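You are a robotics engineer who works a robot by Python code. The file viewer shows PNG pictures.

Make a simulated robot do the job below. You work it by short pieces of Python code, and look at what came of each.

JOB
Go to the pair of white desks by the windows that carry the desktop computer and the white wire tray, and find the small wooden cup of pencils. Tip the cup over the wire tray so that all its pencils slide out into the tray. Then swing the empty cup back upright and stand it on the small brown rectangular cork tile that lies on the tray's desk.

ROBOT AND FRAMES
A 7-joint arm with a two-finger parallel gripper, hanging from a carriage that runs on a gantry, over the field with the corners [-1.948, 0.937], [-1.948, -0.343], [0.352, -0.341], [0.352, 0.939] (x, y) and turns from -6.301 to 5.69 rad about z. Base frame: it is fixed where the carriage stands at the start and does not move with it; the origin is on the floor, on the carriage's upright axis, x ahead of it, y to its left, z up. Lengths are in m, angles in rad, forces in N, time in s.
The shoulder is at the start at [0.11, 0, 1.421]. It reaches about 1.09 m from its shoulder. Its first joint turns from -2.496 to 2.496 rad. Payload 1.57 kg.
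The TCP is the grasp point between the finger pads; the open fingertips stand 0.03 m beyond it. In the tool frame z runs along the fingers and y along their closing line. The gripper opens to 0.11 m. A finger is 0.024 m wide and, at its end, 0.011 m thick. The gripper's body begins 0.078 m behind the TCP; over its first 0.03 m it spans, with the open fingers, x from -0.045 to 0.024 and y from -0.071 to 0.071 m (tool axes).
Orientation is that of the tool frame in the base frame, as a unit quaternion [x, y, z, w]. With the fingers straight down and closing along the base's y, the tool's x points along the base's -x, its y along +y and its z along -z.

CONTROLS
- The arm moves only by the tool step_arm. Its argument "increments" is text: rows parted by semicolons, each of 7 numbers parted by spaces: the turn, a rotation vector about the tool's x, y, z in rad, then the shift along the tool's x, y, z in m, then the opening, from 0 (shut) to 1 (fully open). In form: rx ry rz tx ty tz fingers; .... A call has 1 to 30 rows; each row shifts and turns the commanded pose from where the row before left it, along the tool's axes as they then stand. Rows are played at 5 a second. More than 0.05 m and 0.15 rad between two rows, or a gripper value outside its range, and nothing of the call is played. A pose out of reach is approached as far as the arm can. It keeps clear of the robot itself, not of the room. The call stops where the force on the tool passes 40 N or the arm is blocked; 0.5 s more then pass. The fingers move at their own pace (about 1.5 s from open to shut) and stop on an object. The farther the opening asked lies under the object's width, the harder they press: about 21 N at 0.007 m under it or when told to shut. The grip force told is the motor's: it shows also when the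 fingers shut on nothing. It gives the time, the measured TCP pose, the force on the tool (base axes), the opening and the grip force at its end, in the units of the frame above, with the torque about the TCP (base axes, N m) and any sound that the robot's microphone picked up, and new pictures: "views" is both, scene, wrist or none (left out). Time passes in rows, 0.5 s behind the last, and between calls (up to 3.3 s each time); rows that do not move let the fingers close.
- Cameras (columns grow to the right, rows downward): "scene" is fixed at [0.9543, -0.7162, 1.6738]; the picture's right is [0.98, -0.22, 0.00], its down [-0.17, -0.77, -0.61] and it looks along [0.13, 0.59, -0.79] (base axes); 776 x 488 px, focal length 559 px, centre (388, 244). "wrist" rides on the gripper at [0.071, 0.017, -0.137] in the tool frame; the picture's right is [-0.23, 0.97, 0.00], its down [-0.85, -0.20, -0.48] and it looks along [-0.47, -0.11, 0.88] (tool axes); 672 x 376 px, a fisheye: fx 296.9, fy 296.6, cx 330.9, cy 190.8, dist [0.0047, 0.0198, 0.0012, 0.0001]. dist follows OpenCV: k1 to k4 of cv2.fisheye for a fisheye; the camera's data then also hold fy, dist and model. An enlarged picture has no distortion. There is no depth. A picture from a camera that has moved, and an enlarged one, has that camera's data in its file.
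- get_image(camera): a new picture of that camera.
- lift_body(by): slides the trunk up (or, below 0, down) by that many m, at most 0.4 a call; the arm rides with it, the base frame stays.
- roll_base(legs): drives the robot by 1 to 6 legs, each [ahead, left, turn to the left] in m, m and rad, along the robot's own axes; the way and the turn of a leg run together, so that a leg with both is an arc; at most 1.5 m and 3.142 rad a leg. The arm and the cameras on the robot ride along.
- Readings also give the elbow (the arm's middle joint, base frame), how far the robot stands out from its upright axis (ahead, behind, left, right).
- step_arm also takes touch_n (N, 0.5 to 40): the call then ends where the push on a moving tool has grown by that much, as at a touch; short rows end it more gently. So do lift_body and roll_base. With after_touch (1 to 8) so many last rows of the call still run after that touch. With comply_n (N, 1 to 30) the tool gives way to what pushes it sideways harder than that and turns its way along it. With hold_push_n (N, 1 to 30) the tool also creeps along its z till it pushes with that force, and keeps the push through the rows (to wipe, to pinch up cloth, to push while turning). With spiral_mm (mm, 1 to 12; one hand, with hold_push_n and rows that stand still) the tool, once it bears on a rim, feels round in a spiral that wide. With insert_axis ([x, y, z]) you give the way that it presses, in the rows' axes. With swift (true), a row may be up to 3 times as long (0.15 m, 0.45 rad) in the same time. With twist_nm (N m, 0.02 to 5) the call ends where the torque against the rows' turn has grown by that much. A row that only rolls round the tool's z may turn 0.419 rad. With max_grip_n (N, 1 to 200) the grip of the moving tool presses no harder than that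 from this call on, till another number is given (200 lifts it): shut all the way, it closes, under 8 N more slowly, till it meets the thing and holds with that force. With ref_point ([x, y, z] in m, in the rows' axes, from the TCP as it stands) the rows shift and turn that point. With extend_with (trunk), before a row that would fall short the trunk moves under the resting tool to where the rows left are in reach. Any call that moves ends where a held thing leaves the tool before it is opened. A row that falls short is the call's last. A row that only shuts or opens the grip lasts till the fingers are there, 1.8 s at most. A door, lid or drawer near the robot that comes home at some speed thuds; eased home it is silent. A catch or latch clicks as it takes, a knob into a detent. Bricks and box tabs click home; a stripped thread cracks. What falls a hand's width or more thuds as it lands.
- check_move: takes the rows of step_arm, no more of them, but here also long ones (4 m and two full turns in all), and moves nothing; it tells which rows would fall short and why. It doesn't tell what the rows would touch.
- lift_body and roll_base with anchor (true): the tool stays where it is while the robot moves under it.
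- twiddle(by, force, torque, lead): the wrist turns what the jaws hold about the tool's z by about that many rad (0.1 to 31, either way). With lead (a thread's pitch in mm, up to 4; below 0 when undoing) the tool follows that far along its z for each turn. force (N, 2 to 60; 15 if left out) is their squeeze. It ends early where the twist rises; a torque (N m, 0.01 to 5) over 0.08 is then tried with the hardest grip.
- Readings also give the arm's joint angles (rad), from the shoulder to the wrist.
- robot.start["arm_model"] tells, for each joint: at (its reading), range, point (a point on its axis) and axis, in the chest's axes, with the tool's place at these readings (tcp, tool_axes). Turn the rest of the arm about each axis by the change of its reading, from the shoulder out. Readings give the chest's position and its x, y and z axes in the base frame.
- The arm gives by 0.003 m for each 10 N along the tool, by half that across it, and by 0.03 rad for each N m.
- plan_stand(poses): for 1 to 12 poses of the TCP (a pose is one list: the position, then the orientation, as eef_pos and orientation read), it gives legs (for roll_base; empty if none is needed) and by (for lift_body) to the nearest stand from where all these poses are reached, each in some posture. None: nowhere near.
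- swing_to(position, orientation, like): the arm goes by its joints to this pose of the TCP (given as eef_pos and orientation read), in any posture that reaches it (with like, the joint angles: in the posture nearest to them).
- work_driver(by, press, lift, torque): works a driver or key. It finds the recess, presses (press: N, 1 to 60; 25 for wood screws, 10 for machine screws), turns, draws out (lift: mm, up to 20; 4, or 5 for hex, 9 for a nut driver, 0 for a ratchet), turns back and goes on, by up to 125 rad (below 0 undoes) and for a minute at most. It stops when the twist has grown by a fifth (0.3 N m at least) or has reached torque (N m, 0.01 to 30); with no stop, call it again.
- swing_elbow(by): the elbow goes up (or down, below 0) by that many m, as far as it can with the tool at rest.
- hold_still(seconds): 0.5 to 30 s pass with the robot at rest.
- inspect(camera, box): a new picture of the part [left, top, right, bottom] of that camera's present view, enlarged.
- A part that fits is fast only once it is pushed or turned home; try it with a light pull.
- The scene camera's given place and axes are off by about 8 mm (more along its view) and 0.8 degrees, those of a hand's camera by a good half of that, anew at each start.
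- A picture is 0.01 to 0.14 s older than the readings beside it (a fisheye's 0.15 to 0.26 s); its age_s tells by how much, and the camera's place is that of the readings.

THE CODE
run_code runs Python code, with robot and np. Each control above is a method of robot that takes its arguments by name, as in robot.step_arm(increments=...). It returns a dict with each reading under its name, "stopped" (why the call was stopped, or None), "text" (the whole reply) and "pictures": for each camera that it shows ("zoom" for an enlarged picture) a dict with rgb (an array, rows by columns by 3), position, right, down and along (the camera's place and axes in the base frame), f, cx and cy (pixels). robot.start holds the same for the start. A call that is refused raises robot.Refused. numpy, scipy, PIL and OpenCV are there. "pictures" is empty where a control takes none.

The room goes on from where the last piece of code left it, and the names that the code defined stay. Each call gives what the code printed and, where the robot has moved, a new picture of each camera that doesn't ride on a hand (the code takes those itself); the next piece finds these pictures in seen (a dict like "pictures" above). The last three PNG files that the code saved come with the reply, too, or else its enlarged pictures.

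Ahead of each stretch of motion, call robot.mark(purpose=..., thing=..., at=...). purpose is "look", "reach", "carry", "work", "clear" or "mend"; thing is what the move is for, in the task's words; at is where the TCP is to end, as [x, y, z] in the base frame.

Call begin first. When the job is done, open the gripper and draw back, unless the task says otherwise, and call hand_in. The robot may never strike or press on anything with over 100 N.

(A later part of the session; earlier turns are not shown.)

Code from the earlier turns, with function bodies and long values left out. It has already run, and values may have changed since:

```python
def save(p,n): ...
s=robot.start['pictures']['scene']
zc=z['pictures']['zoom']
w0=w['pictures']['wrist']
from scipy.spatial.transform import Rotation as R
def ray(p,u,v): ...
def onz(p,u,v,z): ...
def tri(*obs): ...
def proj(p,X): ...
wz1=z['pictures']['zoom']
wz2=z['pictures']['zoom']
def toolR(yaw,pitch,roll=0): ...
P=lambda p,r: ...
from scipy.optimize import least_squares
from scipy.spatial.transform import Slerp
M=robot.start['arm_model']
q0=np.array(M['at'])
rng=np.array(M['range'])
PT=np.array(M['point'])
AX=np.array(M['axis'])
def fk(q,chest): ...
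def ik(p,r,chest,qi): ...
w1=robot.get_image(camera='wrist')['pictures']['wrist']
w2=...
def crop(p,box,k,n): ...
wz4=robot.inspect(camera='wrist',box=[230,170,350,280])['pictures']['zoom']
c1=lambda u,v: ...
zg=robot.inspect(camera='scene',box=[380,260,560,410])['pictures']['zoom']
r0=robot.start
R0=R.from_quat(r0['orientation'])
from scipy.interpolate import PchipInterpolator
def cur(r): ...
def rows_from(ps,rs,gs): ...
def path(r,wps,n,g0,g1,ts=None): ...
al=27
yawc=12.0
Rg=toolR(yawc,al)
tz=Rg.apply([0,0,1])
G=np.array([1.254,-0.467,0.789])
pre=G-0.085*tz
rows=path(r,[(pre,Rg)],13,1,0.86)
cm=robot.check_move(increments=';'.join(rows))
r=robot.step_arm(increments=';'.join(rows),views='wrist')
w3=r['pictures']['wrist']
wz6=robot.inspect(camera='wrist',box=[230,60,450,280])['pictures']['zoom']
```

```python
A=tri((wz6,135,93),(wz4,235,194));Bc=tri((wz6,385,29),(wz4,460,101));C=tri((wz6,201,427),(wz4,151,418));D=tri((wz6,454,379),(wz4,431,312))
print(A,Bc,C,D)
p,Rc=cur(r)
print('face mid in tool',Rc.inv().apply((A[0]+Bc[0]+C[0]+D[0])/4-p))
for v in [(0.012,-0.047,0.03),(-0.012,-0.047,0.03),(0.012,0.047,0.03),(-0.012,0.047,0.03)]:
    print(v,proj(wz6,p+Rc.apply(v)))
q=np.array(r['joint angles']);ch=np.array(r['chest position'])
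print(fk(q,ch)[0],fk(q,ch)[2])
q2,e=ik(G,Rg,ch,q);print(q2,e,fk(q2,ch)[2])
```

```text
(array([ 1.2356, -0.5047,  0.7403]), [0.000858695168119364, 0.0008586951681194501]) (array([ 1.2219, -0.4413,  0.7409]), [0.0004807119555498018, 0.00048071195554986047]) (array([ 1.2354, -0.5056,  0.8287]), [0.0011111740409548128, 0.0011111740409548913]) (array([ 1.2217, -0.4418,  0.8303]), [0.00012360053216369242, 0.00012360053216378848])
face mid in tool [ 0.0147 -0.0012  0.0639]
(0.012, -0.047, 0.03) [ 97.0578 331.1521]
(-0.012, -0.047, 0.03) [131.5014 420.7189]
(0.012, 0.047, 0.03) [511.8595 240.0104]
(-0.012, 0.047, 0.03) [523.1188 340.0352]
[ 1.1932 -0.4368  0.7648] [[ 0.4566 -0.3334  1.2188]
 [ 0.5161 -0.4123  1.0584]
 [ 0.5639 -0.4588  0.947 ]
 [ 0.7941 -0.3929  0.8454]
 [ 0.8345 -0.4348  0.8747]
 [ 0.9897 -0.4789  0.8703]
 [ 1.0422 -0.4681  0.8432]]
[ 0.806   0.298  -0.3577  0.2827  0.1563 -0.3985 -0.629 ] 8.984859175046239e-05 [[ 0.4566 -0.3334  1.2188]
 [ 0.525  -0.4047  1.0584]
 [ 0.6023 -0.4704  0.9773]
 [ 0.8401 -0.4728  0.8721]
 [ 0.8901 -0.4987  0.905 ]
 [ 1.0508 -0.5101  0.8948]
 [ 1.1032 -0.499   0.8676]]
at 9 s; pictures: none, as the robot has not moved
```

```python
G=np.array([1.2565,-0.4695,0.787]);Rg=toolR(12.2,al)
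rows=path(r,[(G,Rg)],7,0.86,0.86)
r=robot.step_arm(increments=';'.join(rows+['0 0 0 0 0 0 0.45']),views='wrist');print(r['text'])
w4=r['pictures']['wrist'];save(w4,'a.png')
zg=robot.inspect(camera='scene',box=[470,340,630,488])['pictures']['zoom'];save(zg,'b.png')
```

```text
clock: 12.2
eef_pos: [1.2569, -0.4707, 0.7875]
orientation: [-0.093, 0.848, 0.055, 0.518]
force: [-0.9, -0.4, 0.3]
torque: [0.0, -0.02, 0.0]
gripper_width: 0.0659
gripper_force: 21.5
joint angles: [1.012, 0.29, -0.464, 0.168, 0.106, -0.276, -0.745]
elbow: [0.8089, -0.4684, 0.8904]
joints allow a turn about the tool's z of: [3.665, -2.269]
trunk travel left (down, up): [-0.074, 0.521]
robot x, y, heading: [0.3459, -0.3313, 0.005]
stands out: [0.951, 0.14, 0.105, 0.251]
chest position: [0.3467, -0.3333, 1.1338]
chest axes: [[1.0, 0.0047, 0.0], [-0.0047, 1.0, 0.0], [0.0, 0.0, 1.0]]
at 12 s; pictures: scene, a.png, b.png
```

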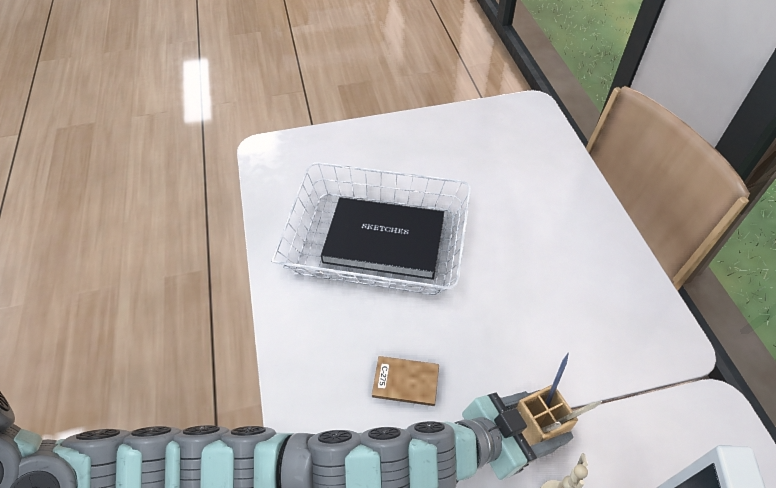

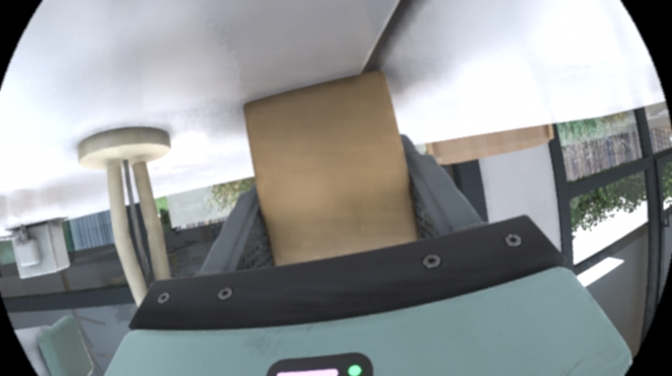

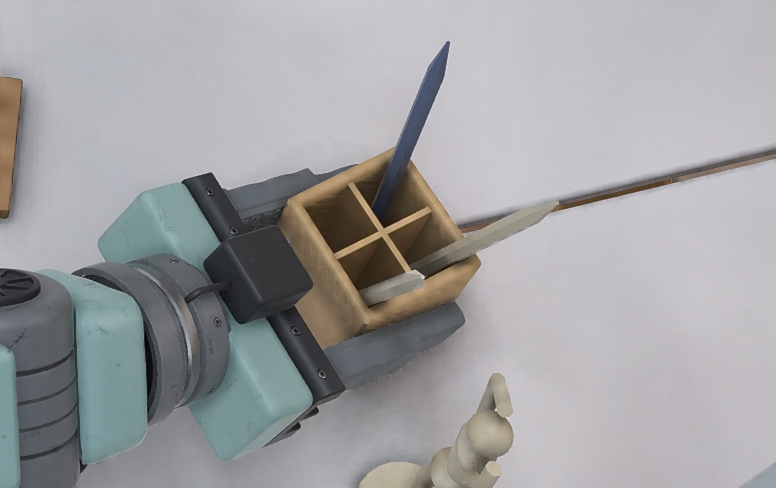

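```python
pG,RG=cur(r);cax=RG.inv().apply([0,0,1])
cupbot=RG.inv().apply(np.array([1.2605,-0.4695,0.7405])-pG);mouth=cupbot+0.089*cax
print(cax,cupbot,mouth)
print('rim',[onz(w1,*p,0.815) for p in [(449,103),(559,141)]],[onz(w2,*p,0.815) for p in [(515,151),(634,187)]],onz(wz1,157,155,0.815))
print('book',[onz(w1,*p,0.774) for p in [(475,81),(538,105)]],[onz(w2,*p,0.774) for p in [(543,110),(610,141)]],onz(wz1,227,272,0.774),onz(wz1,487,314,0.774))
carry=[(np.array([1.252,-0.458,0.86]),Rg),(np.array([1.218,-0.30,0.935]),toolR(19,26,-8)),(np.array([1.18,-0.062,0.92]),toolR(29,20,-55))]
pour=[(np.array([1.18,-0.062,0.895]),toolR(30,14,-95)),(np.array([1.18,-0.06,0.90]),toolR(27,8,-125)),(np.array([1.185,-0.06,0.94]),toolR(22,3,-142))]
for p_,r_ in carry+pour:
    c=r_.apply(cax);print('tilt',np.degrees(np.arccos(np.clip(c[2],-1,1))).round(1),'dir',np.degrees(np.arctan2(c[1],c[0])).round(1),'mouth',p_+r_.apply(mouth),
      'low body',min((p_+r_.apply([x,y,-0.078]))[2] for x in (-0.03,0.024) for y in (-0.071,0.071)).round(3))
def longrows(r,wps,g):
    p0,r0_=cur(r);o=[]
    for p_,r_ in wps:
        o.append(' '.join('%.5f'%x for x in [*(r0_.inv()*r_).as_rotvec(),*r0_.inv().apply(p_-p0),g]));p0,r0_=p_,r_
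    return ';'.join(o)
print(robot.check_move(increments=longrows(r,carry+pour,0.45))['text'])
```

```text
[-0.8896 -0.0031 -0.4568] [0.0401 0.0005 0.0248] [-0.0391  0.0003 -0.0158]
rim [array([ 1.1896, -0.206 ,  0.815 ]), array([1.2981, 0.0382, 0.815 ])] [array([ 1.1962, -0.2061,  0.815 ]), array([1.2962, 0.0389, 0.815 ])] [ 0.8688 -0.073   0.815 ]
book [array([ 1.1675, -0.1352,  0.774 ]), array([1.2307, 0.009 , 0.774 ])] [array([ 1.1698, -0.1373,  0.774 ]), array([1.2322, 0.004 , 0.774 ])] [ 0.9616 -0.0507  0.774 ] [1.0242 0.0961 0.774 ]
tilt 0.3 dir -123.7 mouth [ 1.2555 -0.457   0.902 ] low body 0.874
tilt 7.1 dir 120.3 mouth [ 1.2187 -0.2937  0.9767] low body 0.939
tilt 50.4 dir 138.3 mouth [ 1.158  -0.0374  0.9463] low body 0.879
tilt 87.8 dir 147.5 mouth [ 1.1465 -0.0364  0.8953] low body 0.843
tilt 116.1 dir 152.6 mouth [ 1.1488 -0.0402  0.8798] low body 0.836
tilt 132.4 dir 153.9 mouth [ 1.1599 -0.0444  0.9099] low body 0.877
every row is in reach
at 12 s; pictures: scene
```

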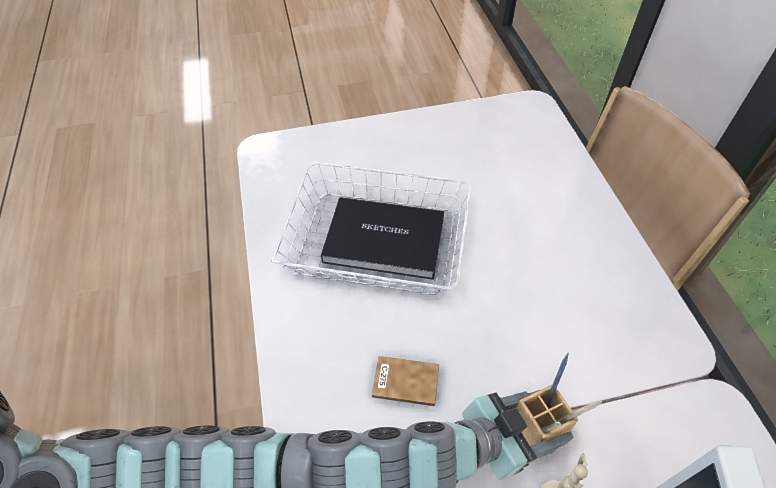

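```python
carry=[(np.array([1.249,-0.445,0.86]),Rg),(np.array([1.216,-0.30,0.935]),toolR(19,26,-8)),(np.array([1.178,-0.074,0.925]),toolR(29,21,-50))]
rows=path(r,carry,22,0.45,0.45,ts=[0,0.2,0.5,1])
print(robot.check_move(increments=';'.join(rows))['text'])
robot.mark(purpose='carry',thing='wooden cup of pencils',at=carry[-1][0].tolist())
r=robot.step_arm(increments=';'.join(rows),views='wrist');print(r['text'])
w5=r['pictures']['wrist'];save(w5,'a.png')
zg=robot.inspect(camera='scene',box=[260,130,530,330])['pictures']['zoom'];save(zg,'b.png')
```

```text
every row is in reach
clock: 14.2
eef_pos: [1.2402, -0.4101, 0.8894]
orientation: [-0.121, 0.843, 0.053, 0.522]
force: [0.4, -0.6, -0.5]
torque: [0.04, -0.01, 0.04]
gripper_width: 0.0493
gripper_force: 0.1
joint angles: [0.838, 0.26, -0.517, 0.3, -0.136, -0.407, -0.67]
elbow: [0.8182, -0.3991, 0.9244]
joints allow a turn about the tool's z of: [3.665, -2.443]
trunk travel left (down, up): [-0.073, 0.522]
robot x, y, heading: [0.3459, -0.3313, 0.005]
stands out: [0.933, 0.14, 0.107, 0.194]
chest position: [0.3466, -0.3336, 1.1339]
chest axes: [[1.0, 0.0047, -0.0001], [-0.0047, 1.0, -0.0003], [0.0001, 0.0003, 1.0]]
stopped in row 8: the held thing left the tool; the commanded pose is now the measured one
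at 14 s; pictures: scene, a.png, b.png
```

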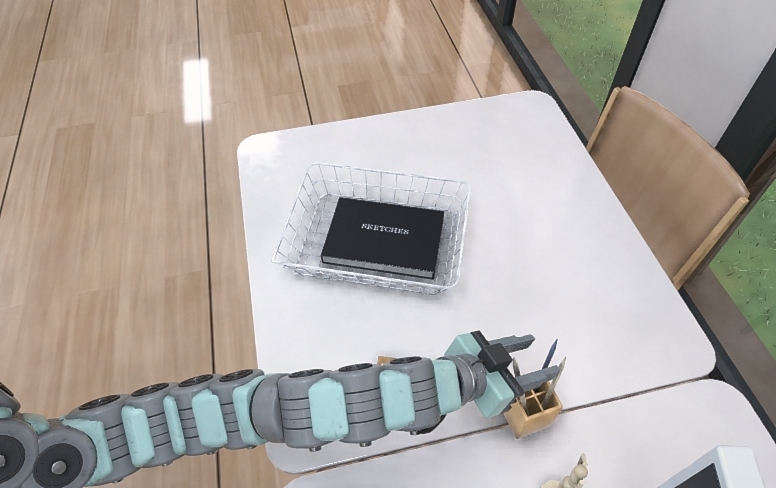

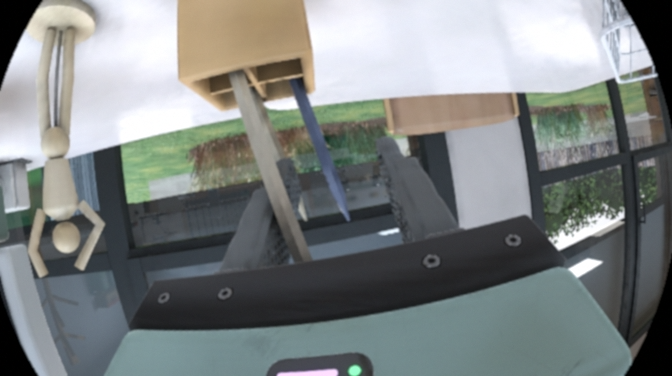

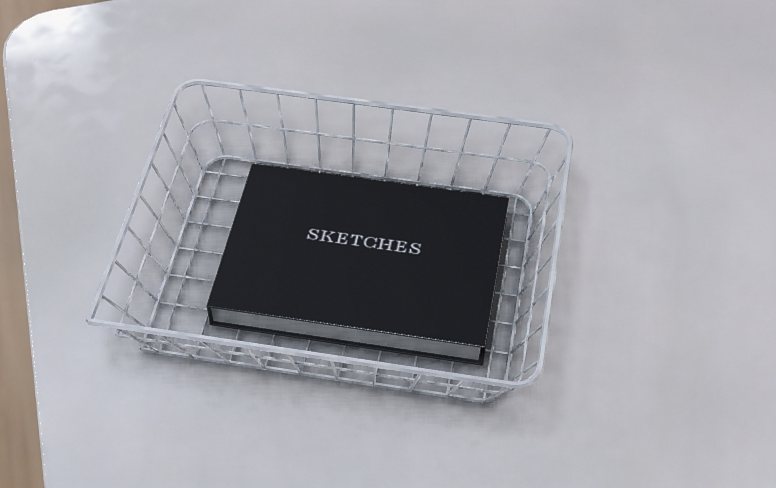

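```python
zg=robot.inspect(camera='scene',box=[450,320,610,450])['pictures']['zoom'];save(zg,'a.png')
wz7=robot.inspect(camera='wrist',box=[160,0,440,280])['pictures']['zoom'];save(wz7,'b.png')
w6=robot.get_image(camera='wrist')['pictures']['wrist'];save(w6,'c.png')
print(rows[:9])
```

```text
['0.00018 -0.00031 0.00044 -0.00704 0.00039 -0.00385 0.45000', '0.00025 -0.00043 0.00060 -0.00946 0.00165 -0.00517 0.45000', '0.00031 -0.00053 0.00074 -0.01139 0.00357 -0.00623 0.45000', '0.00037 -0.00063 0.00087 -0.01274 0.00589 -0.00699 0.45000', '0.00042 -0.00071 0.00098 -0.01336 0.00817 -0.00741 0.45000', '-0.00461 -0.00172 -0.00829 -0.01333 0.01025 -0.00752 0.45000', '-0.01845 -0.00437 -0.03386 -0.01528 0.01820 -0.00835 0.45000', '-0.01948 -0.00461 -0.03574 -0.01747 0.02670 -0.00823 0.45000', '-0.02025 -0.00479 -0.03715 -0.01777 0.03214 -0.00659 0.45000']
at 14 s; pictures: a.png, b.png, c.png
```

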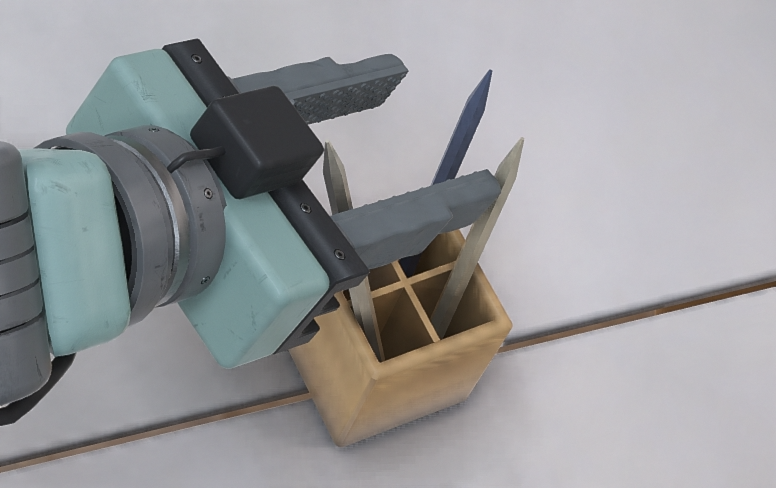

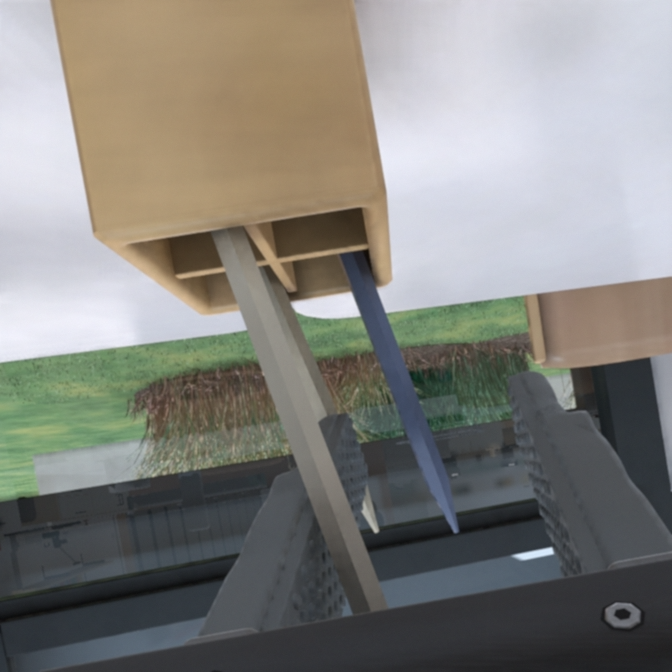

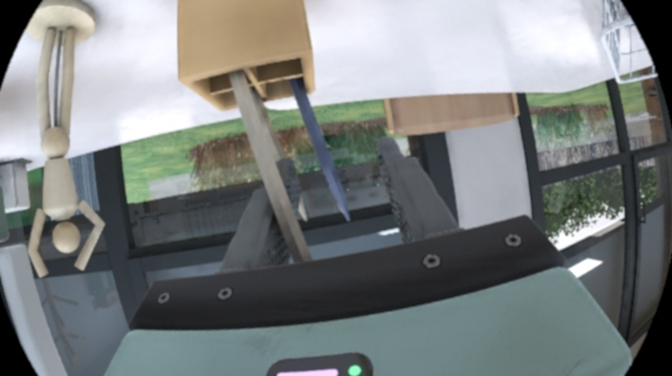

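```python
p,Rc=cur(r)
old=[onz(zc,*u,0.8335) for u in [(240,229),(329,366),(459,298),(368,166)]]
off=np.array([1.2605,-0.4685,0.8295])-np.mean(old,axis=0);print('off',off)
new=[onz(zg,*u,0.8335)+off for u in [(374,377),(513,326),(460,229)]];print('top',new,(new[0]+new[2])/2,np.degrees(np.arctan2(*(new[1]-new[0])[[1,0]])))
print('bottom',[onz(zg,*u,0.7445)+off for u in [(338,448),(468,396)]],[onz(zc,*u,0.7445)+off for u in [(287,436),(412,373)]],old+off)
print('top wrist',[onz(wz7,*u,0.8295) for u in [(94,237),(386,192),(391,286),(203,315)]])
def trio(a,b):
    z2=dict(a[0]);z2['position']=np.array(z2['position'])+off
    return tri((z2,a[1],a[2]),b)
for n,a,b in [('blue',(zg,491,70),(wz7,457,533)),('grey',(zg,522,138),(wz7,378,533)),('c1',(zg,374,377),(wz7,96,240)),('c2',(zg,513,326),(wz7,203,315)),('c3',(zg,460,229),(wz7,391,286))]:
    x,e=trio(a,b);print(n,x,e,Rc.inv().apply(x-p))
x=onz(zg,328,143,0.922)+off;print('white',x,Rc.inv().apply(x-p),proj(wz7,x))
```

```text
off [-0.0077 -0.0116 -0.004 ]
top [array([ 1.2195, -0.4759,  0.8295]), array([ 1.2833, -0.4683,  0.8295]), array([ 1.2785, -0.4238,  0.8295])] [ 1.249  -0.4498  0.8295] 6.719206501682561
bottom [array([ 1.2213, -0.4756,  0.7405]), array([ 1.2862, -0.4665,  0.7405])] [array([ 1.2377, -0.507 ,  0.7405]), array([ 1.3015, -0.4937,  0.7405])] [[ 1.2222 -0.445   0.8295]
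 [ 1.2363 -0.5062  0.8295]
 [ 1.2985 -0.492   0.8295]
 [ 1.285  -0.4308  0.8295]]
top wrist [array([ 1.2151, -0.4753,  0.8295]), array([ 1.207 , -0.4124,  0.8295]), array([ 1.2706, -0.4047,  0.8295]), array([ 1.2777, -0.4668,  0.8295])]
blue [ 1.2827 -0.3943  0.9164] [0.00035822794247298336, 0.0003582279424729401] [-0.0445  0.0033  0.0281]
grey [ 1.285  -0.4224  0.9113] [0.0005910416098631093, 0.0005910416098629114] [-0.0368 -0.0243  0.0263]
c1 [ 1.2196 -0.476   0.8284] [0.0005034610857628999, 0.0005034610857629917] [ 0.073  -0.056  -0.0047]
c2 [ 1.284  -0.4678  0.8276] [4.600957830778481e-05, 4.600957830780597e-05] [ 0.0451 -0.0648  0.0533]
c3 [ 1.2818 -0.4117  0.8231] [0.009213333081524637, 0.009213333081524736] [ 0.0417 -0.0098  0.0656]
white [ 1.2073 -0.4111  0.918 ] [-0.0113  0.0065 -0.0416] [457.9212 588.6846]
at 14 s; pictures: none, as the robot has not moved
```

```python
Rg=toolR(7.2,al);xp=np.array([np.cos(np.radians(7.2)),np.sin(np.radians(7.2)),0])
cc=np.array([1.2465,-0.4425,0]);G=cc-0.002*xp+[0,0,0.782]
wps=[(p-0.019*xp+[0,0,0.002],Rc,0.46,2),(cc-0.026*xp+[0,0,0.886],Rg,0.9,5),(cc-0.02*xp+[0,0,0.835],Rg,0.9,3),(G+[-0.002,0,0.008],Rg,0.9,3),(G,Rg,0.9,1)]
ps=[p];rs=[Rc];gs=[0.45]
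for p_,r_,g_,n_ in wps:
    a,b,c=ps[-1],rs[-1],gs[-1];sl=Slerp([0,1],R.concatenate([b,r_]))
    for k in range(1,n_+1): ps.append(a+(p_-a)*k/n_);rs.append(sl(k/n_));gs.append(c+(g_-c)*min(1,2*k/n_))
rows=rows_from(ps,rs,gs)
robot.mark(purpose='mend',thing='wooden cup of pencils',at=G.tolist())
r=robot.step_arm(increments=';'.join(rows[:7]),views='wrist');print(r['text'])
save(r['pictures']['wrist'],'a.png')
zg=robot.inspect(camera='scene',box=[450,330,620,480])['pictures']['zoom'];save(zg,'b.png')
```

```text
clock: 16.2
eef_pos: [1.2208, -0.4449, 0.8857]
orientation: [-0.054, 0.849, 0.033, 0.524]
force: [-0.1, 0.1, -0.3]
torque: [-0.06, 0.02, 0.03]
gripper_width: 0.0994
gripper_force: 0.0
joint angles: [0.773, 0.23, -0.506, 0.354, -0.239, -0.424, -0.618]
elbow: [0.8077, -0.3828, 0.9128]
joints allow a turn about the tool's z of: [3.491, -2.793]
trunk travel left (down, up): [-0.073, 0.522]
robot x, y, heading: [0.3459, -0.3313, 0.005]
stands out: [0.912, 0.14, 0.107, 0.201]
chest position: [0.3467, -0.3334, 1.1339]
chest axes: [[1.0, 0.0047, 0.0], [-0.0047, 1.0, -0.0001], [0.0, 0.0001, 1.0]]
at 16 s; pictures: scene, a.png, b.png
```

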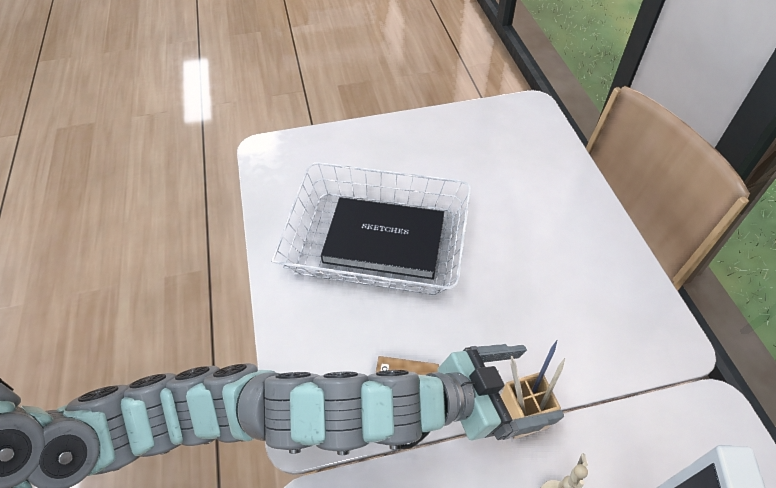

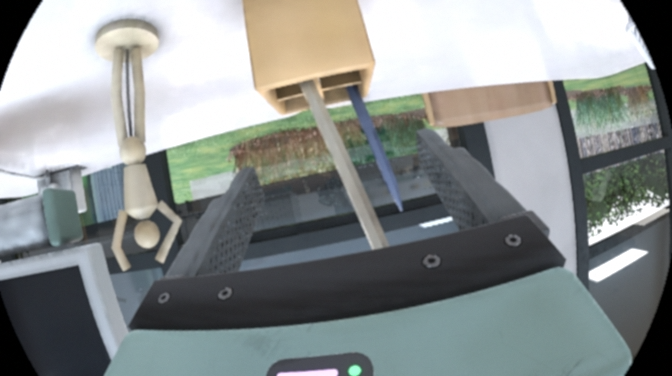

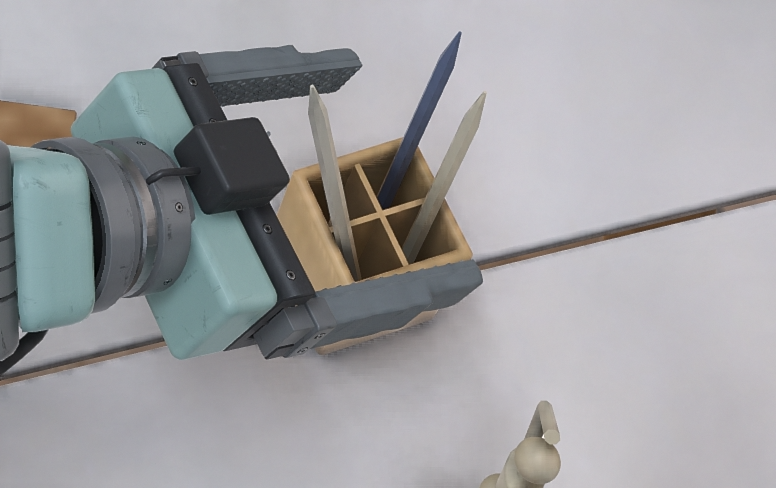

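```python
wq=r['pictures']['wrist']
t=[onz(wq,*u,0.8295) for u in [(254,88),(375,62)]];print(t,(t[0]+t[1])/2+0.032*xp)
r=robot.step_arm(increments=';'.join(rows[7:]+['0 0 0 0 0 0 0']*4),views='wrist',max_grip_n=200);print(r['text'])
w7=r['pictures']['wrist'];save(w7,'a.png')
zg=robot.inspect(camera='scene',box=[450,330,620,480])['pictures']['zoom'];save(zg,'b.png')
```

```text
[array([ 1.2015, -0.4723,  0.8295]), array([ 1.198 , -0.4123,  0.8295])] [ 1.2315 -0.4383  0.8295]
clock: 19.5
eef_pos: [1.2445, -0.4413, 0.7846]
orientation: [-0.054, 0.851, 0.033, 0.522]
force: [-0.2, -0.4, 0.3]
mean force: [-0.36, -0.13, 0.22]
torque: [-0.01, 0.0, -0.03]
gripper_width: 0.0658
gripper_force: 20.7
joint angles: [0.834, 0.225, -0.45, 0.26, -0.096, -0.309, -0.649]
elbow: [0.8027, -0.4028, 0.866]
joints allow a turn about the tool's z of: [3.665, -2.618]
trunk travel left (down, up): [-0.073, 0.522]
robot x, y, heading: [0.3459, -0.3313, 0.005]
stands out: [0.935, 0.14, 0.107, 0.199]
chest position: [0.3467, -0.3333, 1.1339]
chest axes: [[1.0, 0.0047, 0.0], [-0.0047, 1.0, 0.0], [0.0, 0.0, 1.0]]
at 20 s; pictures: scene, a.png, b.png
```

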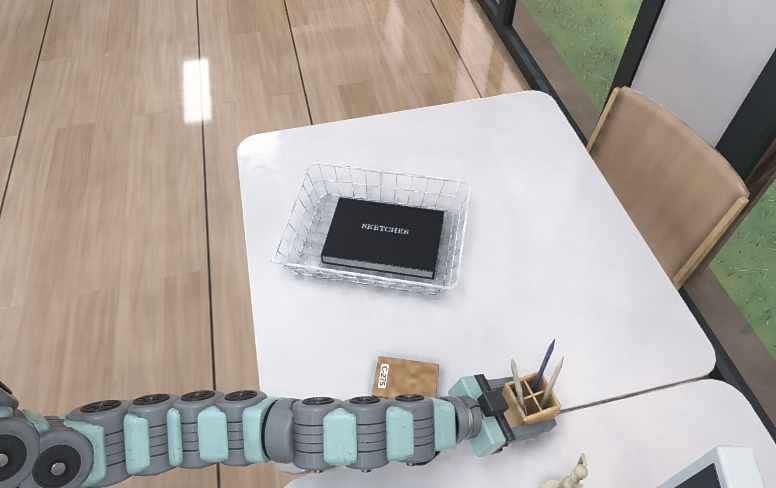

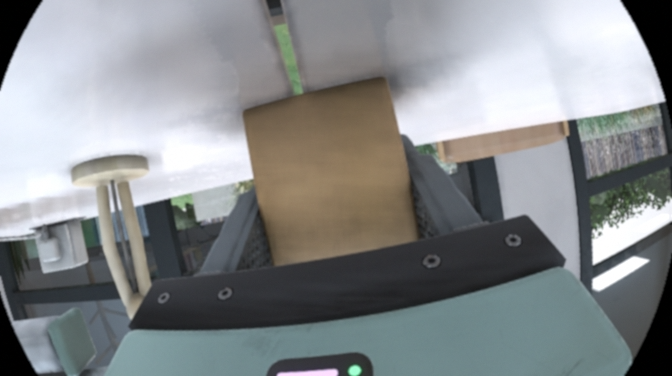

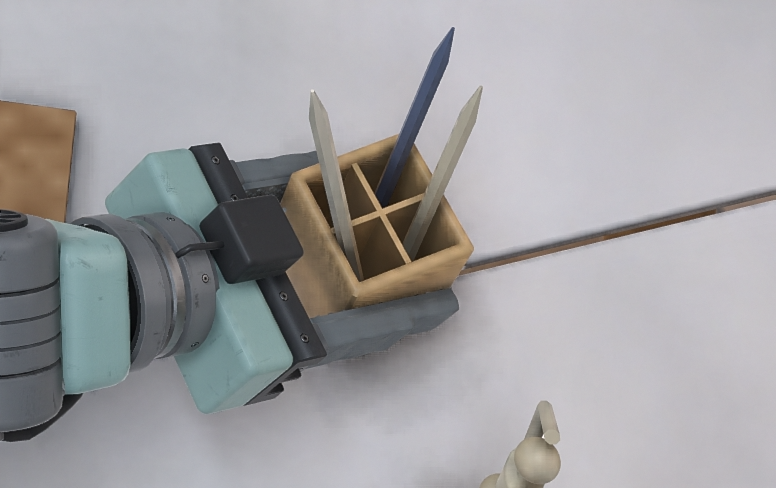

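```python
pG,RG=cur(r)
robot.mark(purpose='carry',thing='wooden cup of pencils',at=[1.178,-0.074,0.925])
rows=path(r,[(pG+[0,0,0.015],RG)],4,0,0)
r=robot.step_arm(increments=';'.join(rows+['0 0 0 0 0 0 0']*3),views='wrist');print(r['text'])
w8=r['pictures']['wrist'];save(w8,'a.png')
zg=robot.inspect(camera='scene',box=[450,330,620,480])['pictures']['zoom'];save(zg,'b.png')
```

```text
clock: 21.0
eef_pos: [1.2435, -0.4409, 0.7989]
orientation: [-0.054, 0.851, 0.033, 0.522]
force: [-0.8, -0.4, -1.2]
mean force: [0.02, -0.01, -1.0]
torque: [0.03, 0.01, 0.0]
gripper_width: 0.0658
gripper_force: 20.7
joint angles: [0.822, 0.227, -0.454, 0.272, -0.112, -0.323, -0.634]
elbow: [0.8029, -0.4006, 0.8708]
joints allow a turn about the tool's z of: [3.491, -2.618]
trunk travel left (down, up): [-0.073, 0.522]
robot x, y, heading: [0.3459, -0.3313, 0.005]
stands out: [0.934, 0.14, 0.107, 0.198]
chest position: [0.3465, -0.3333, 1.1339]
chest axes: [[1.0, 0.0047, -0.0001], [-0.0047, 1.0, 0.0], [0.0001, 0.0, 1.0]]
at 21 s; pictures: scene, a.png, b.png
```

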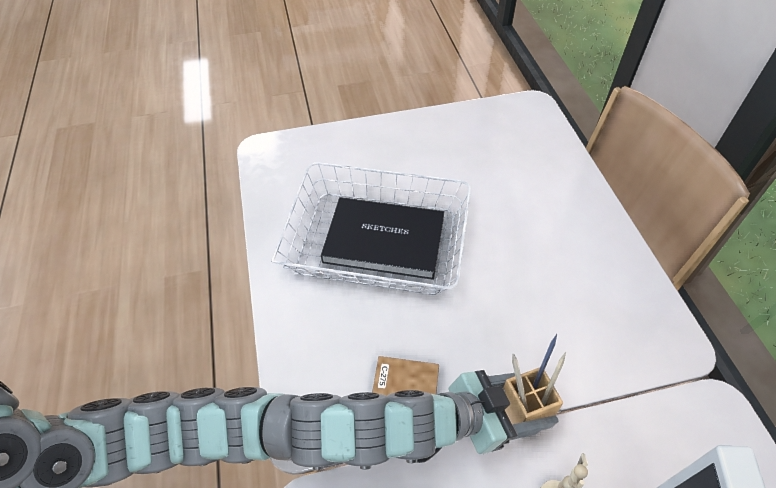

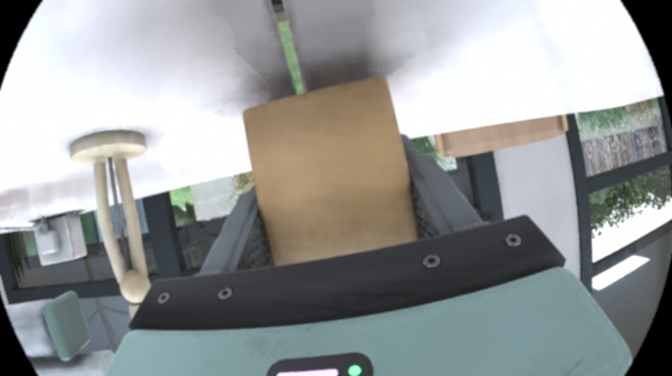

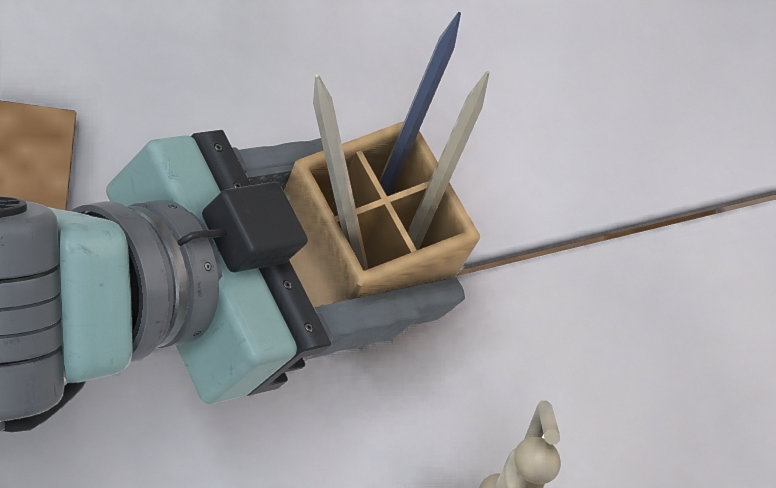

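```python
cax=RG.inv().apply([0,0,1]);cupbot=RG.inv().apply(np.array([1.247,-0.441,0.7405])-pG);mouth=cupbot+0.089*cax
carry=[(np.array([1.236,-0.39,0.835]),toolR(10,27)),(np.array([1.216,-0.28,0.905]),toolR(17,26,-4)),(np.array([1.178,-0.074,0.915]),toolR(29,21,-50))]
rows=path(r,carry,26,0,0,ts=[0,0.18,0.48,1])
cm=robot.check_move(increments=';'.join(rows))['text'];print(cm)
assert 'every row' in cm
robot.mark(purpose='carry',thing='wooden cup of pencils',at=carry[-1][0].tolist())
r=robot.step_arm(increments=';'.join(rows),views='wrist');print(r['text'])
w5=r['pictures']['wrist'];save(w5,'a.png')
zg=robot.inspect(camera='scene',box=[260,130,530,330])['pictures']['zoom'];save(zg,'b.png')
```

```text
every row is in reach
clock: 26.6
eef_pos: [1.1791, -0.0749, 0.9157]
orientation: [-0.522, 0.638, -0.102, 0.557]
force: [0.6, 0.4, -1.2]
torque: [0.01, 0.05, -0.05]
gripper_width: 0.0658
gripper_force: 21.3
joint angles: [0.105, 0.218, -0.435, 0.408, -0.251, -0.408, -1.396]
elbow: [0.7701, -0.1894, 0.9015]
joints allow a turn about the tool's z of: [4.363, -2.269]
trunk travel left (down, up): [-0.073, 0.522]
robot x, y, heading: [0.3458, -0.3313, 0.005]
stands out: [0.885, 0.14, 0.297, 0.121]
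chest position: [0.3464, -0.3333, 1.1341]
chest axes: [[1.0, 0.0047, -0.0003], [-0.0047, 1.0, 0.0], [0.0003, 0.0, 1.0]]
at 27 s; pictures: scene, a.png, b.png
```

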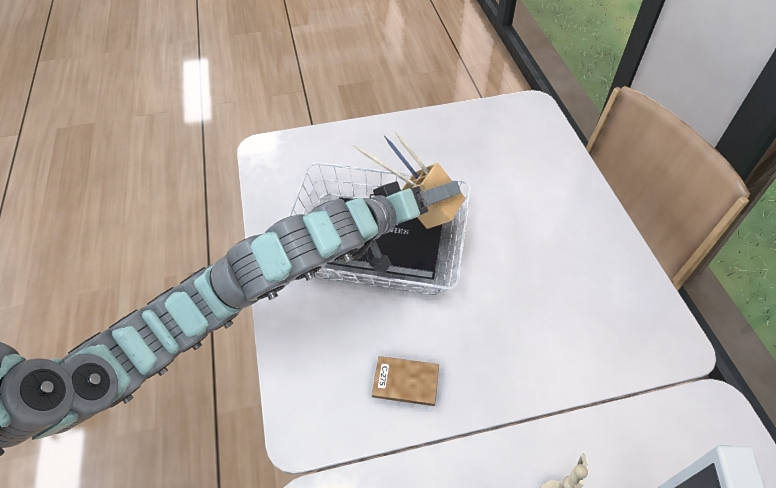

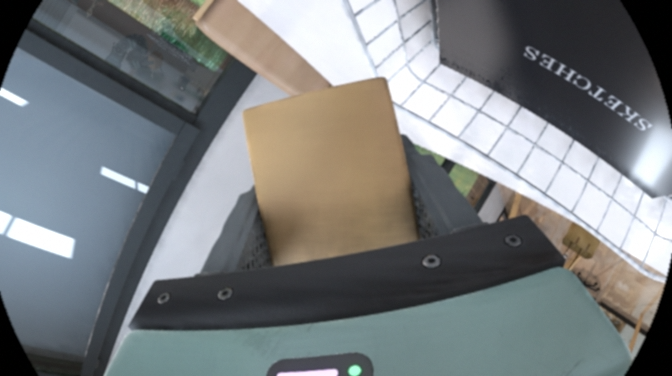

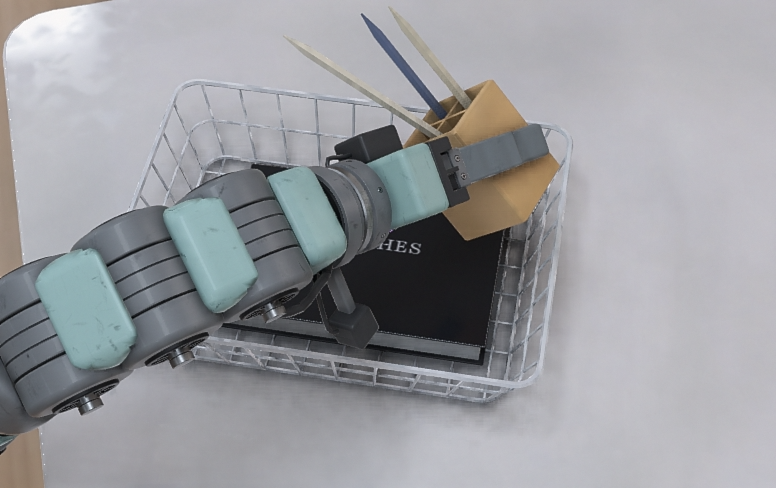

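```python
pour=[(np.array([1.178,-0.072,0.897]),toolR(31,15,-92)),(np.array([1.178,-0.068,0.897]),toolR(29,9,-127))]
rows=path(r,pour,18,0,0,ts=[0,0.38,1])
cm=robot.check_move(increments=';'.join(rows))['text'];print(cm)
assert 'every row' in cm
robot.mark(purpose='work',thing='wooden cup of pencils over the wire tray',at=pour[-1][0].tolist())
r=robot.step_arm(increments=';'.join(rows),views='wrist');print(r['text'])
w5=r['pictures']['wrist'];save(w5,'a.png')
zg=robot.inspect(camera='scene',box=[260,140,500,310])['pictures']['zoom'];save(zg,'b.png')
```

```text
every row is in reach
clock: 30.5
eef_pos: [1.1761, -0.0681, 0.8963]
orientation: [0.743, -0.156, 0.493, -0.425]
force: [0.0, -0.2, -0.7]
torque: [-0.01, 0.02, -0.03]
gripper_width: 0.0658
gripper_force: 20.6
joint angles: [-0.187, 0.188, -0.082, 0.424, 0.255, -0.298, -2.557]
elbow: [0.7615, -0.2383, 0.8217]
joints allow a turn about the tool's z of: [6.109, -1.047]
trunk travel left (down, up): [-0.073, 0.522]
robot x, y, heading: [0.3458, -0.3313, 0.005]
stands out: [0.871, 0.14, 0.31, 0.121]
chest position: [0.3464, -0.3333, 1.134]
chest axes: [[1.0, 0.0047, -0.0002], [-0.0047, 1.0, 0.0], [0.0002, 0.0, 1.0]]
heard: thud, thud
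at 31 s; pictures: scene, a.png, b.png
```

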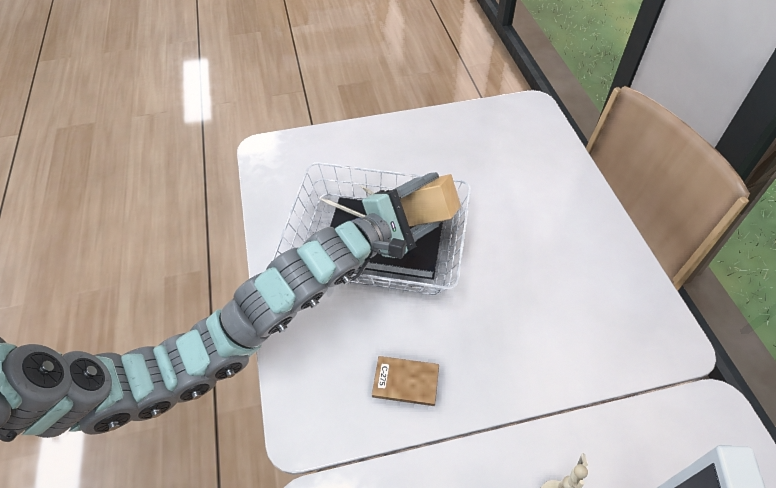

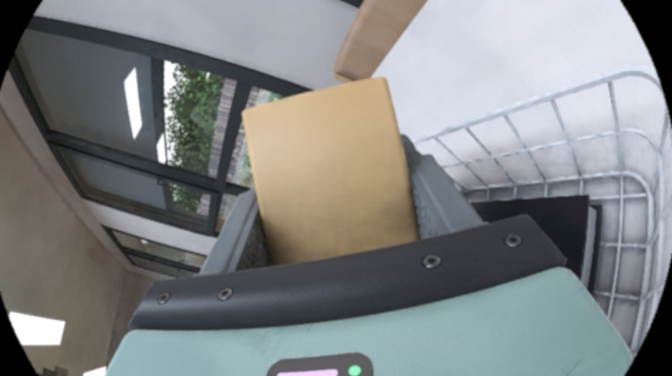

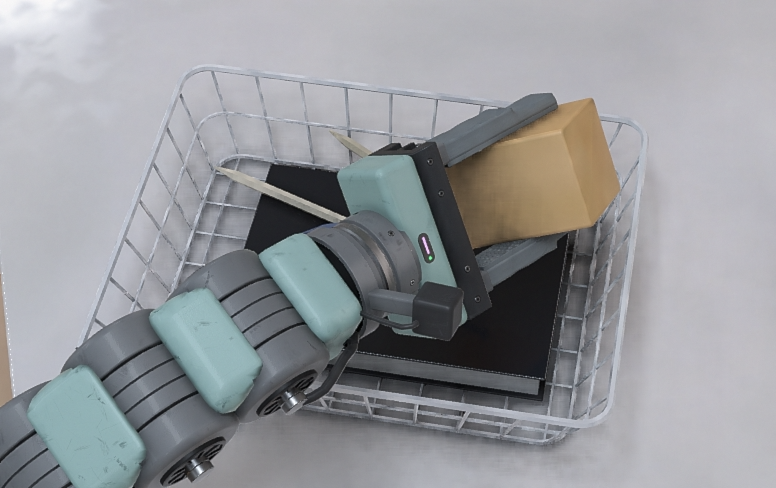

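```python
p,Rc=cur(r);m=p+Rc.apply(mouth);c=Rc.apply(cax);print(m,c)
for h in (0.778,0.80,0.82,0.84,0.86):
    x=onz(zg,330,131,h+0.004)+off*[1,0.6,1];print(h,x,np.linalg.norm(x-m),(x-m)@c)
print('white tip',onz(zg,216,168,0.782)+off*[1,0.6,1])
z2=robot.inspect(camera='scene',box=[300,160,420,250])['pictures']['zoom'];save(z2,'a.png')
for a in [(25,9,-140),(20,9,-150),(16,9,-158)]:
    c=toolR(*a).apply(cax);print(a,np.degrees(np.arccos(c[2])).round(1),np.degrees(np.arctan2(c[1],c[0])).round(1),toolR(*a).apply(mouth))
```

```text
[ 1.1413 -0.0499  0.8744] [-0.8069  0.3638 -0.4654]
0.778 [1.0723 0.1148 0.778 ] 0.20298154644544603 0.16045020240137847
0.8 [1.0692 0.0942 0.8   ] 0.17747131510667774 0.14519351532750804
0.82 [1.0664 0.0754 0.82  ] 0.1557925164942112 0.13132379980580774
0.84 [1.0636 0.0566 0.84  ] 0.13626739954811518 0.11745408428410752
0.86 [1.0608 0.0378 0.86  ] 0.11995230567902161 0.10358436876240713
white tip [0.9821 0.0964 0.778 ]
(25, 9, -140) 127.1 159.1 [-0.0319  0.0144 -0.0283]
(20, 9, -150) 133.7 161.9 [-0.0291  0.0113 -0.0324]
(16, 9, -158) 138.2 165.9 [-0.0272  0.0083 -0.0349]
at 31 s; pictures: a.png
```

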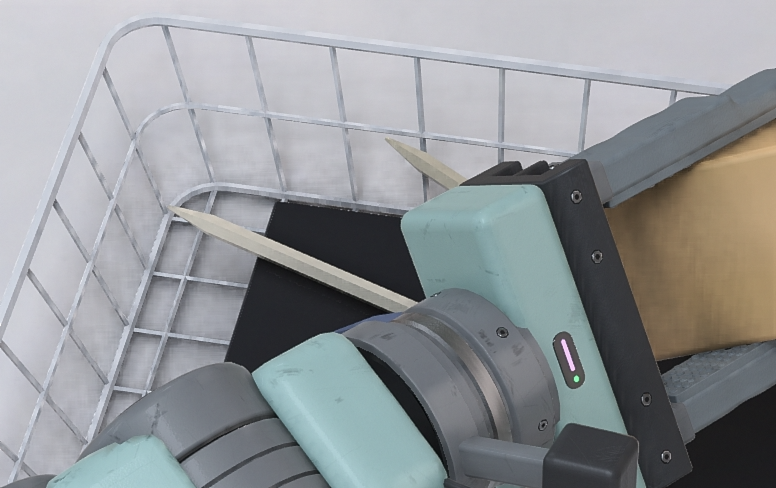

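```python
pour=[(np.array([1.165,-0.086,0.915]),toolR(24,10,-154))]
rows=path(r,pour,9,0,0)
cm=robot.check_move(increments=';'.join(rows))['text'];print(cm)
assert 'every row' in cm
robot.mark(purpose='work',thing='wooden cup of pencils over the wire tray',at=pour[-1][0].tolist())
r=robot.step_arm(increments=';'.join(rows),views='wrist');print(r['text'])
w5=r['pictures']['wrist'];save(w5,'a.png')
zg=robot.inspect(camera='scene',box=[260,140,500,310])['pictures']['zoom'];save(zg,'b.png')
```

```text
every row is in reach
clock: 33.0
eef_pos: [1.1673, -0.0858, 0.9154]
orientation: [0.767, -0.012, 0.581, -0.272]
force: [0.0, -0.7, -0.8]
torque: [0.01, -0.01, 0.0]
gripper_width: 0.0658
gripper_force: 21.3
joint angles: [-0.363, 0.182, 0.131, 0.456, 0.274, -0.323, -2.656]
elbow: [0.7729, -0.2714, 0.8293]
joints allow a turn about the tool's z of: [6.283, -0.873]
trunk travel left (down, up): [-0.073, 0.522]
robot x, y, heading: [0.3459, -0.3313, 0.005]
stands out: [0.865, 0.14, 0.298, 0.121]
chest position: [0.3458, -0.3347, 1.1374]
chest axes: [[1.0, 0.0047, -0.0001], [-0.0047, 1.0, 0.0], [0.0001, 0.0, 1.0]]
heard: thud
at 33 s; pictures: scene, a.png, b.png
```

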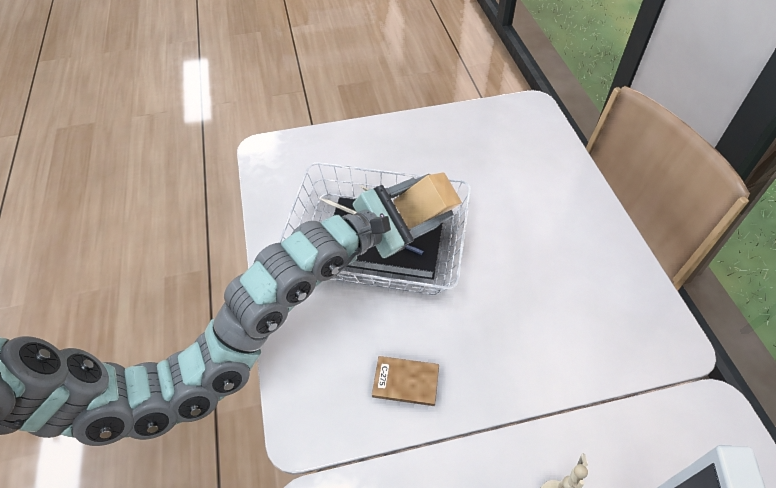

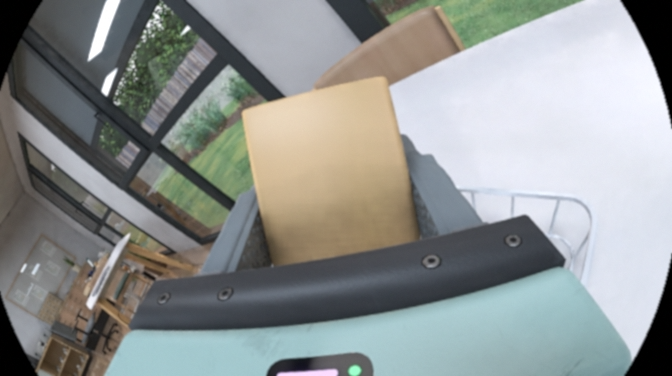

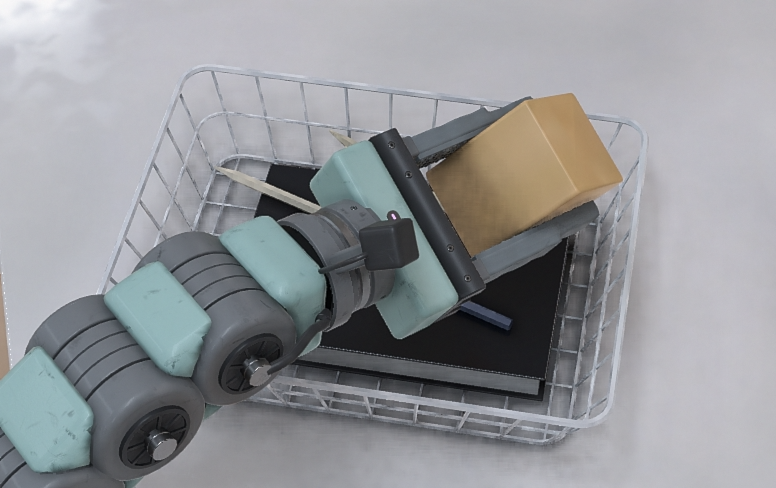

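```python
data=[([0.925,0.178,-0.52,0.361,-0.098,-0.449,-0.885],[1.1792,-0.4828,0.8271],[0.7784,-0.4102,0.8767]),
([1.012,0.29,-0.464,0.168,0.106,-0.276,-0.745],[1.2569,-0.4707,0.7875],[0.8089,-0.4684,0.8904]),
([0.773,0.23,-0.506,0.354,-0.239,-0.424,-0.618],[1.2208,-0.4449,0.8857],[0.8077,-0.3828,0.9128]),
([0.834,0.225,-0.45,0.26,-0.096,-0.309,-0.649],[1.2445,-0.4413,0.7846],[0.8027,-0.4028,0.866]),
([0.105,0.218,-0.435,0.408,-0.251,-0.408,-1.396],[1.1791,-0.0749,0.9157],[0.7701,-0.1894,0.9015]),
([-0.187,0.188,-0.082,0.424,0.255,-0.298,-2.557],[1.1761,-0.0681,0.8963],[0.7615,-0.2383,0.8217]),
([-0.363,0.182,0.131,0.456,0.274,-0.323,-2.656],[1.1673,-0.0858,0.912],[0.7729,-0.2714,0.826])]
NS=np.round(np.linalg.norm(AX,axis=1)).astype(int);UA=AX/np.linalg.norm(AX,axis=1)[:,None];CH=np.array([0.3465,-0.3333,1.134])
def segs(par):
    out=[];k=0
    for i in range(7):
        if NS[i]==1: out.append((i,PT[i]));continue
        L,ph=par[k:k+2];k+=2
        u=PT[i+1]-PT[i-1];u=u-UA[i]*(u@UA[i]);u/=np.linalg.norm(u)
        pts=[np.zeros(3)]
        for j in range(NS[i]-1): pts.append(pts[-1]+L*R.from_rotvec(UA[i]*(ph+(j-(NS[i]-2)/2)*q0[i])).apply(u))
        pts=np.array(pts);pts+=PT[i]-pts.mean(0);out+=[(i,x) for x in pts]
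    return out
def fk2(q,sg):
    Rm=R.from_rotvec([0,0,0.0047]).as_matrix();t=CH.copy();pts=[]
    for i,x in sg:
        pts.append(Rm@x+t);Ri=R.from_rotvec(UA[i]*(q[i]-q0[i])).as_matrix();t=Rm@(x-Ri@x)+t;Rm=Rm@Ri
    return Rm@np.array(M['tcp'])+t,R.from_matrix(Rm@np.array(M['tool_axes']).T),np.array(pts)
o=least_squares(lambda par:np.concatenate([fk2(d[0],segs(par))[0]-d[1] for d in data]+[0.02*(par-np.array([0.07,0]*4))]),np.array([0.07,0]*4))
print(o.x,np.abs(o.fun).max());SG=segs(o.x);print(fk2(data[-1][0],SG)[2])
def ik2(p,r_,qi):
    qi=np.clip(qi,rng[:,0]+1e-4,rng[:,1]-1e-4)
    def f(q):
        a,b,_=fk2(q,SG);return np.r_[a-p,0.3*(b*r_.inv()).as_rotvec(),0.005*(q-qi)]
    o=least_squares(f,qi,bounds=(rng[:,0],rng[:,1]));return o.x,np.linalg.norm(o.fun[:6])
Rp=R.from_rotvec([0,0,np.radians(-21.3-7.2)])*RG
tile=np.array([1.0668,-0.336,0.752]);Pp=tile-Rp.apply(cupbot);print(Pp)
back=[(np.array([1.155,-0.11,0.925]),toolR(18,20,-80)),(np.array([1.095,-0.28,0.895]),toolR(-10,27,-10)),(Pp+[0,0,0.018],Rp)]
q=np.array(r['joint angles']);a,b=cur(r)
for p_,r_ in back+[(Pp,Rp)]:
    sl=Slerp([0,1],R.concatenate([b,r_]))
    for k in (0.25,0.5,0.75,1): q,e=ik2(a+(p_-a)*k,sl(k),q)
    a,b=p_,r_;print(q.round(2),round(e,4));print(fk2(q,SG)[2][6:13].round(3).tolist())
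rows=path(r,back,28,0,0,ts=[0,0.40,0.79,1])
print(robot.check_move(increments=';'.join(rows))['text'])
```

```text
[-0.0835 -0.3362 -0.023  -0.0448 -0.1205 -1.3354  0.1585  0.9455] 0.02670730125891934
[[ 0.4565 -0.3328  1.219 ]
 [ 0.5918 -0.2806  0.9932]
 [ 0.5931 -0.2802  1.0767]
 [ 0.5802 -0.2851  1.1592]
 [ 0.6099 -0.2593  0.9676]
 [ 0.5987 -0.2634  0.9872]
 [ 0.665  -0.3297  0.6384]
 [ 0.6959 -0.2964  0.75  ]
 [ 0.6738 -0.2745  0.8664]
 [ 0.6031 -0.2683  0.9637]
 [ 0.793  -0.2369  0.9083]
 [ 0.8477 -0.2154  0.8113]
 [ 0.8691 -0.2002  0.9676]
 [ 0.9346 -0.1654  1.1076]
 [ 1.0039 -0.1395  0.9475]]
[ 1.0645 -0.3351  0.7961]
[-0.16  0.21 -0.23  0.48 -0.26 -0.44 -1.64] 0.0
[[0.652, -0.145, 0.664], [0.688, -0.175, 0.774], [0.673, -0.228, 0.881], [0.609, -0.294, 0.96], [0.786, -0.201, 0.948], [0.855, -0.165, 0.865], [0.879, -0.197, 1.019]]
[-0.15  0.17 -0.45  0.53 -1.01 -0.42 -0.37] 0.0001
[[0.538, -0.059, 0.731], [0.599, -0.115, 0.818], [0.608, -0.205, 0.898], [0.562, -0.305, 0.948], [0.727, -0.194, 0.971], [0.788, -0.193, 0.875], [0.821, -0.23, 1.025]]
[-0.09  0.06 -0.48  0.51 -1.14 -0.3   0.07] 0.0
[[0.447, -0.064, 0.77], [0.531, -0.123, 0.833], [0.565, -0.213, 0.905], [0.54, -0.312, 0.969], [0.7, -0.199, 0.929], [0.717, -0.212, 0.818], [0.792, -0.229, 0.957]]
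[-0.06  0.04 -0.48  0.49 -1.13 -0.28  0.1 ] 0.0
[[0.439, -0.065, 0.778], [0.526, -0.125, 0.836], [0.563, -0.216, 0.907], [0.542, -0.314, 0.973], [0.698, -0.2, 0.919], [0.707, -0.214, 0.807], [0.789, -0.228, 0.942]]
Traceback (most recent call last):
  File "code26", line 40, in <module>
    rows=path(r,back,28,0,0,ts=[0,0.40,0.79,1])
  File "code11", line 17, in path
    return rows_from(ps,rs,g0+(g1-g0)*u)
  File "code11", line 9, in rows_from
    assert np.linalg.norm(dr)<0.149 and np.linalg.norm(dt)<0.049,(i,dr,dt)
           ^^^^^^^^^^^^^^^^^^^^^^^^^^^^^^^^^^^^^^^^^^^^^^^^^^^^^
AssertionError: (11, array([-0.0243,  0.0019,  0.1484]), array([ 0.0033,  0.0013, -0.0032]))
at 33 s; pictures: none, as the robot has not moved
```

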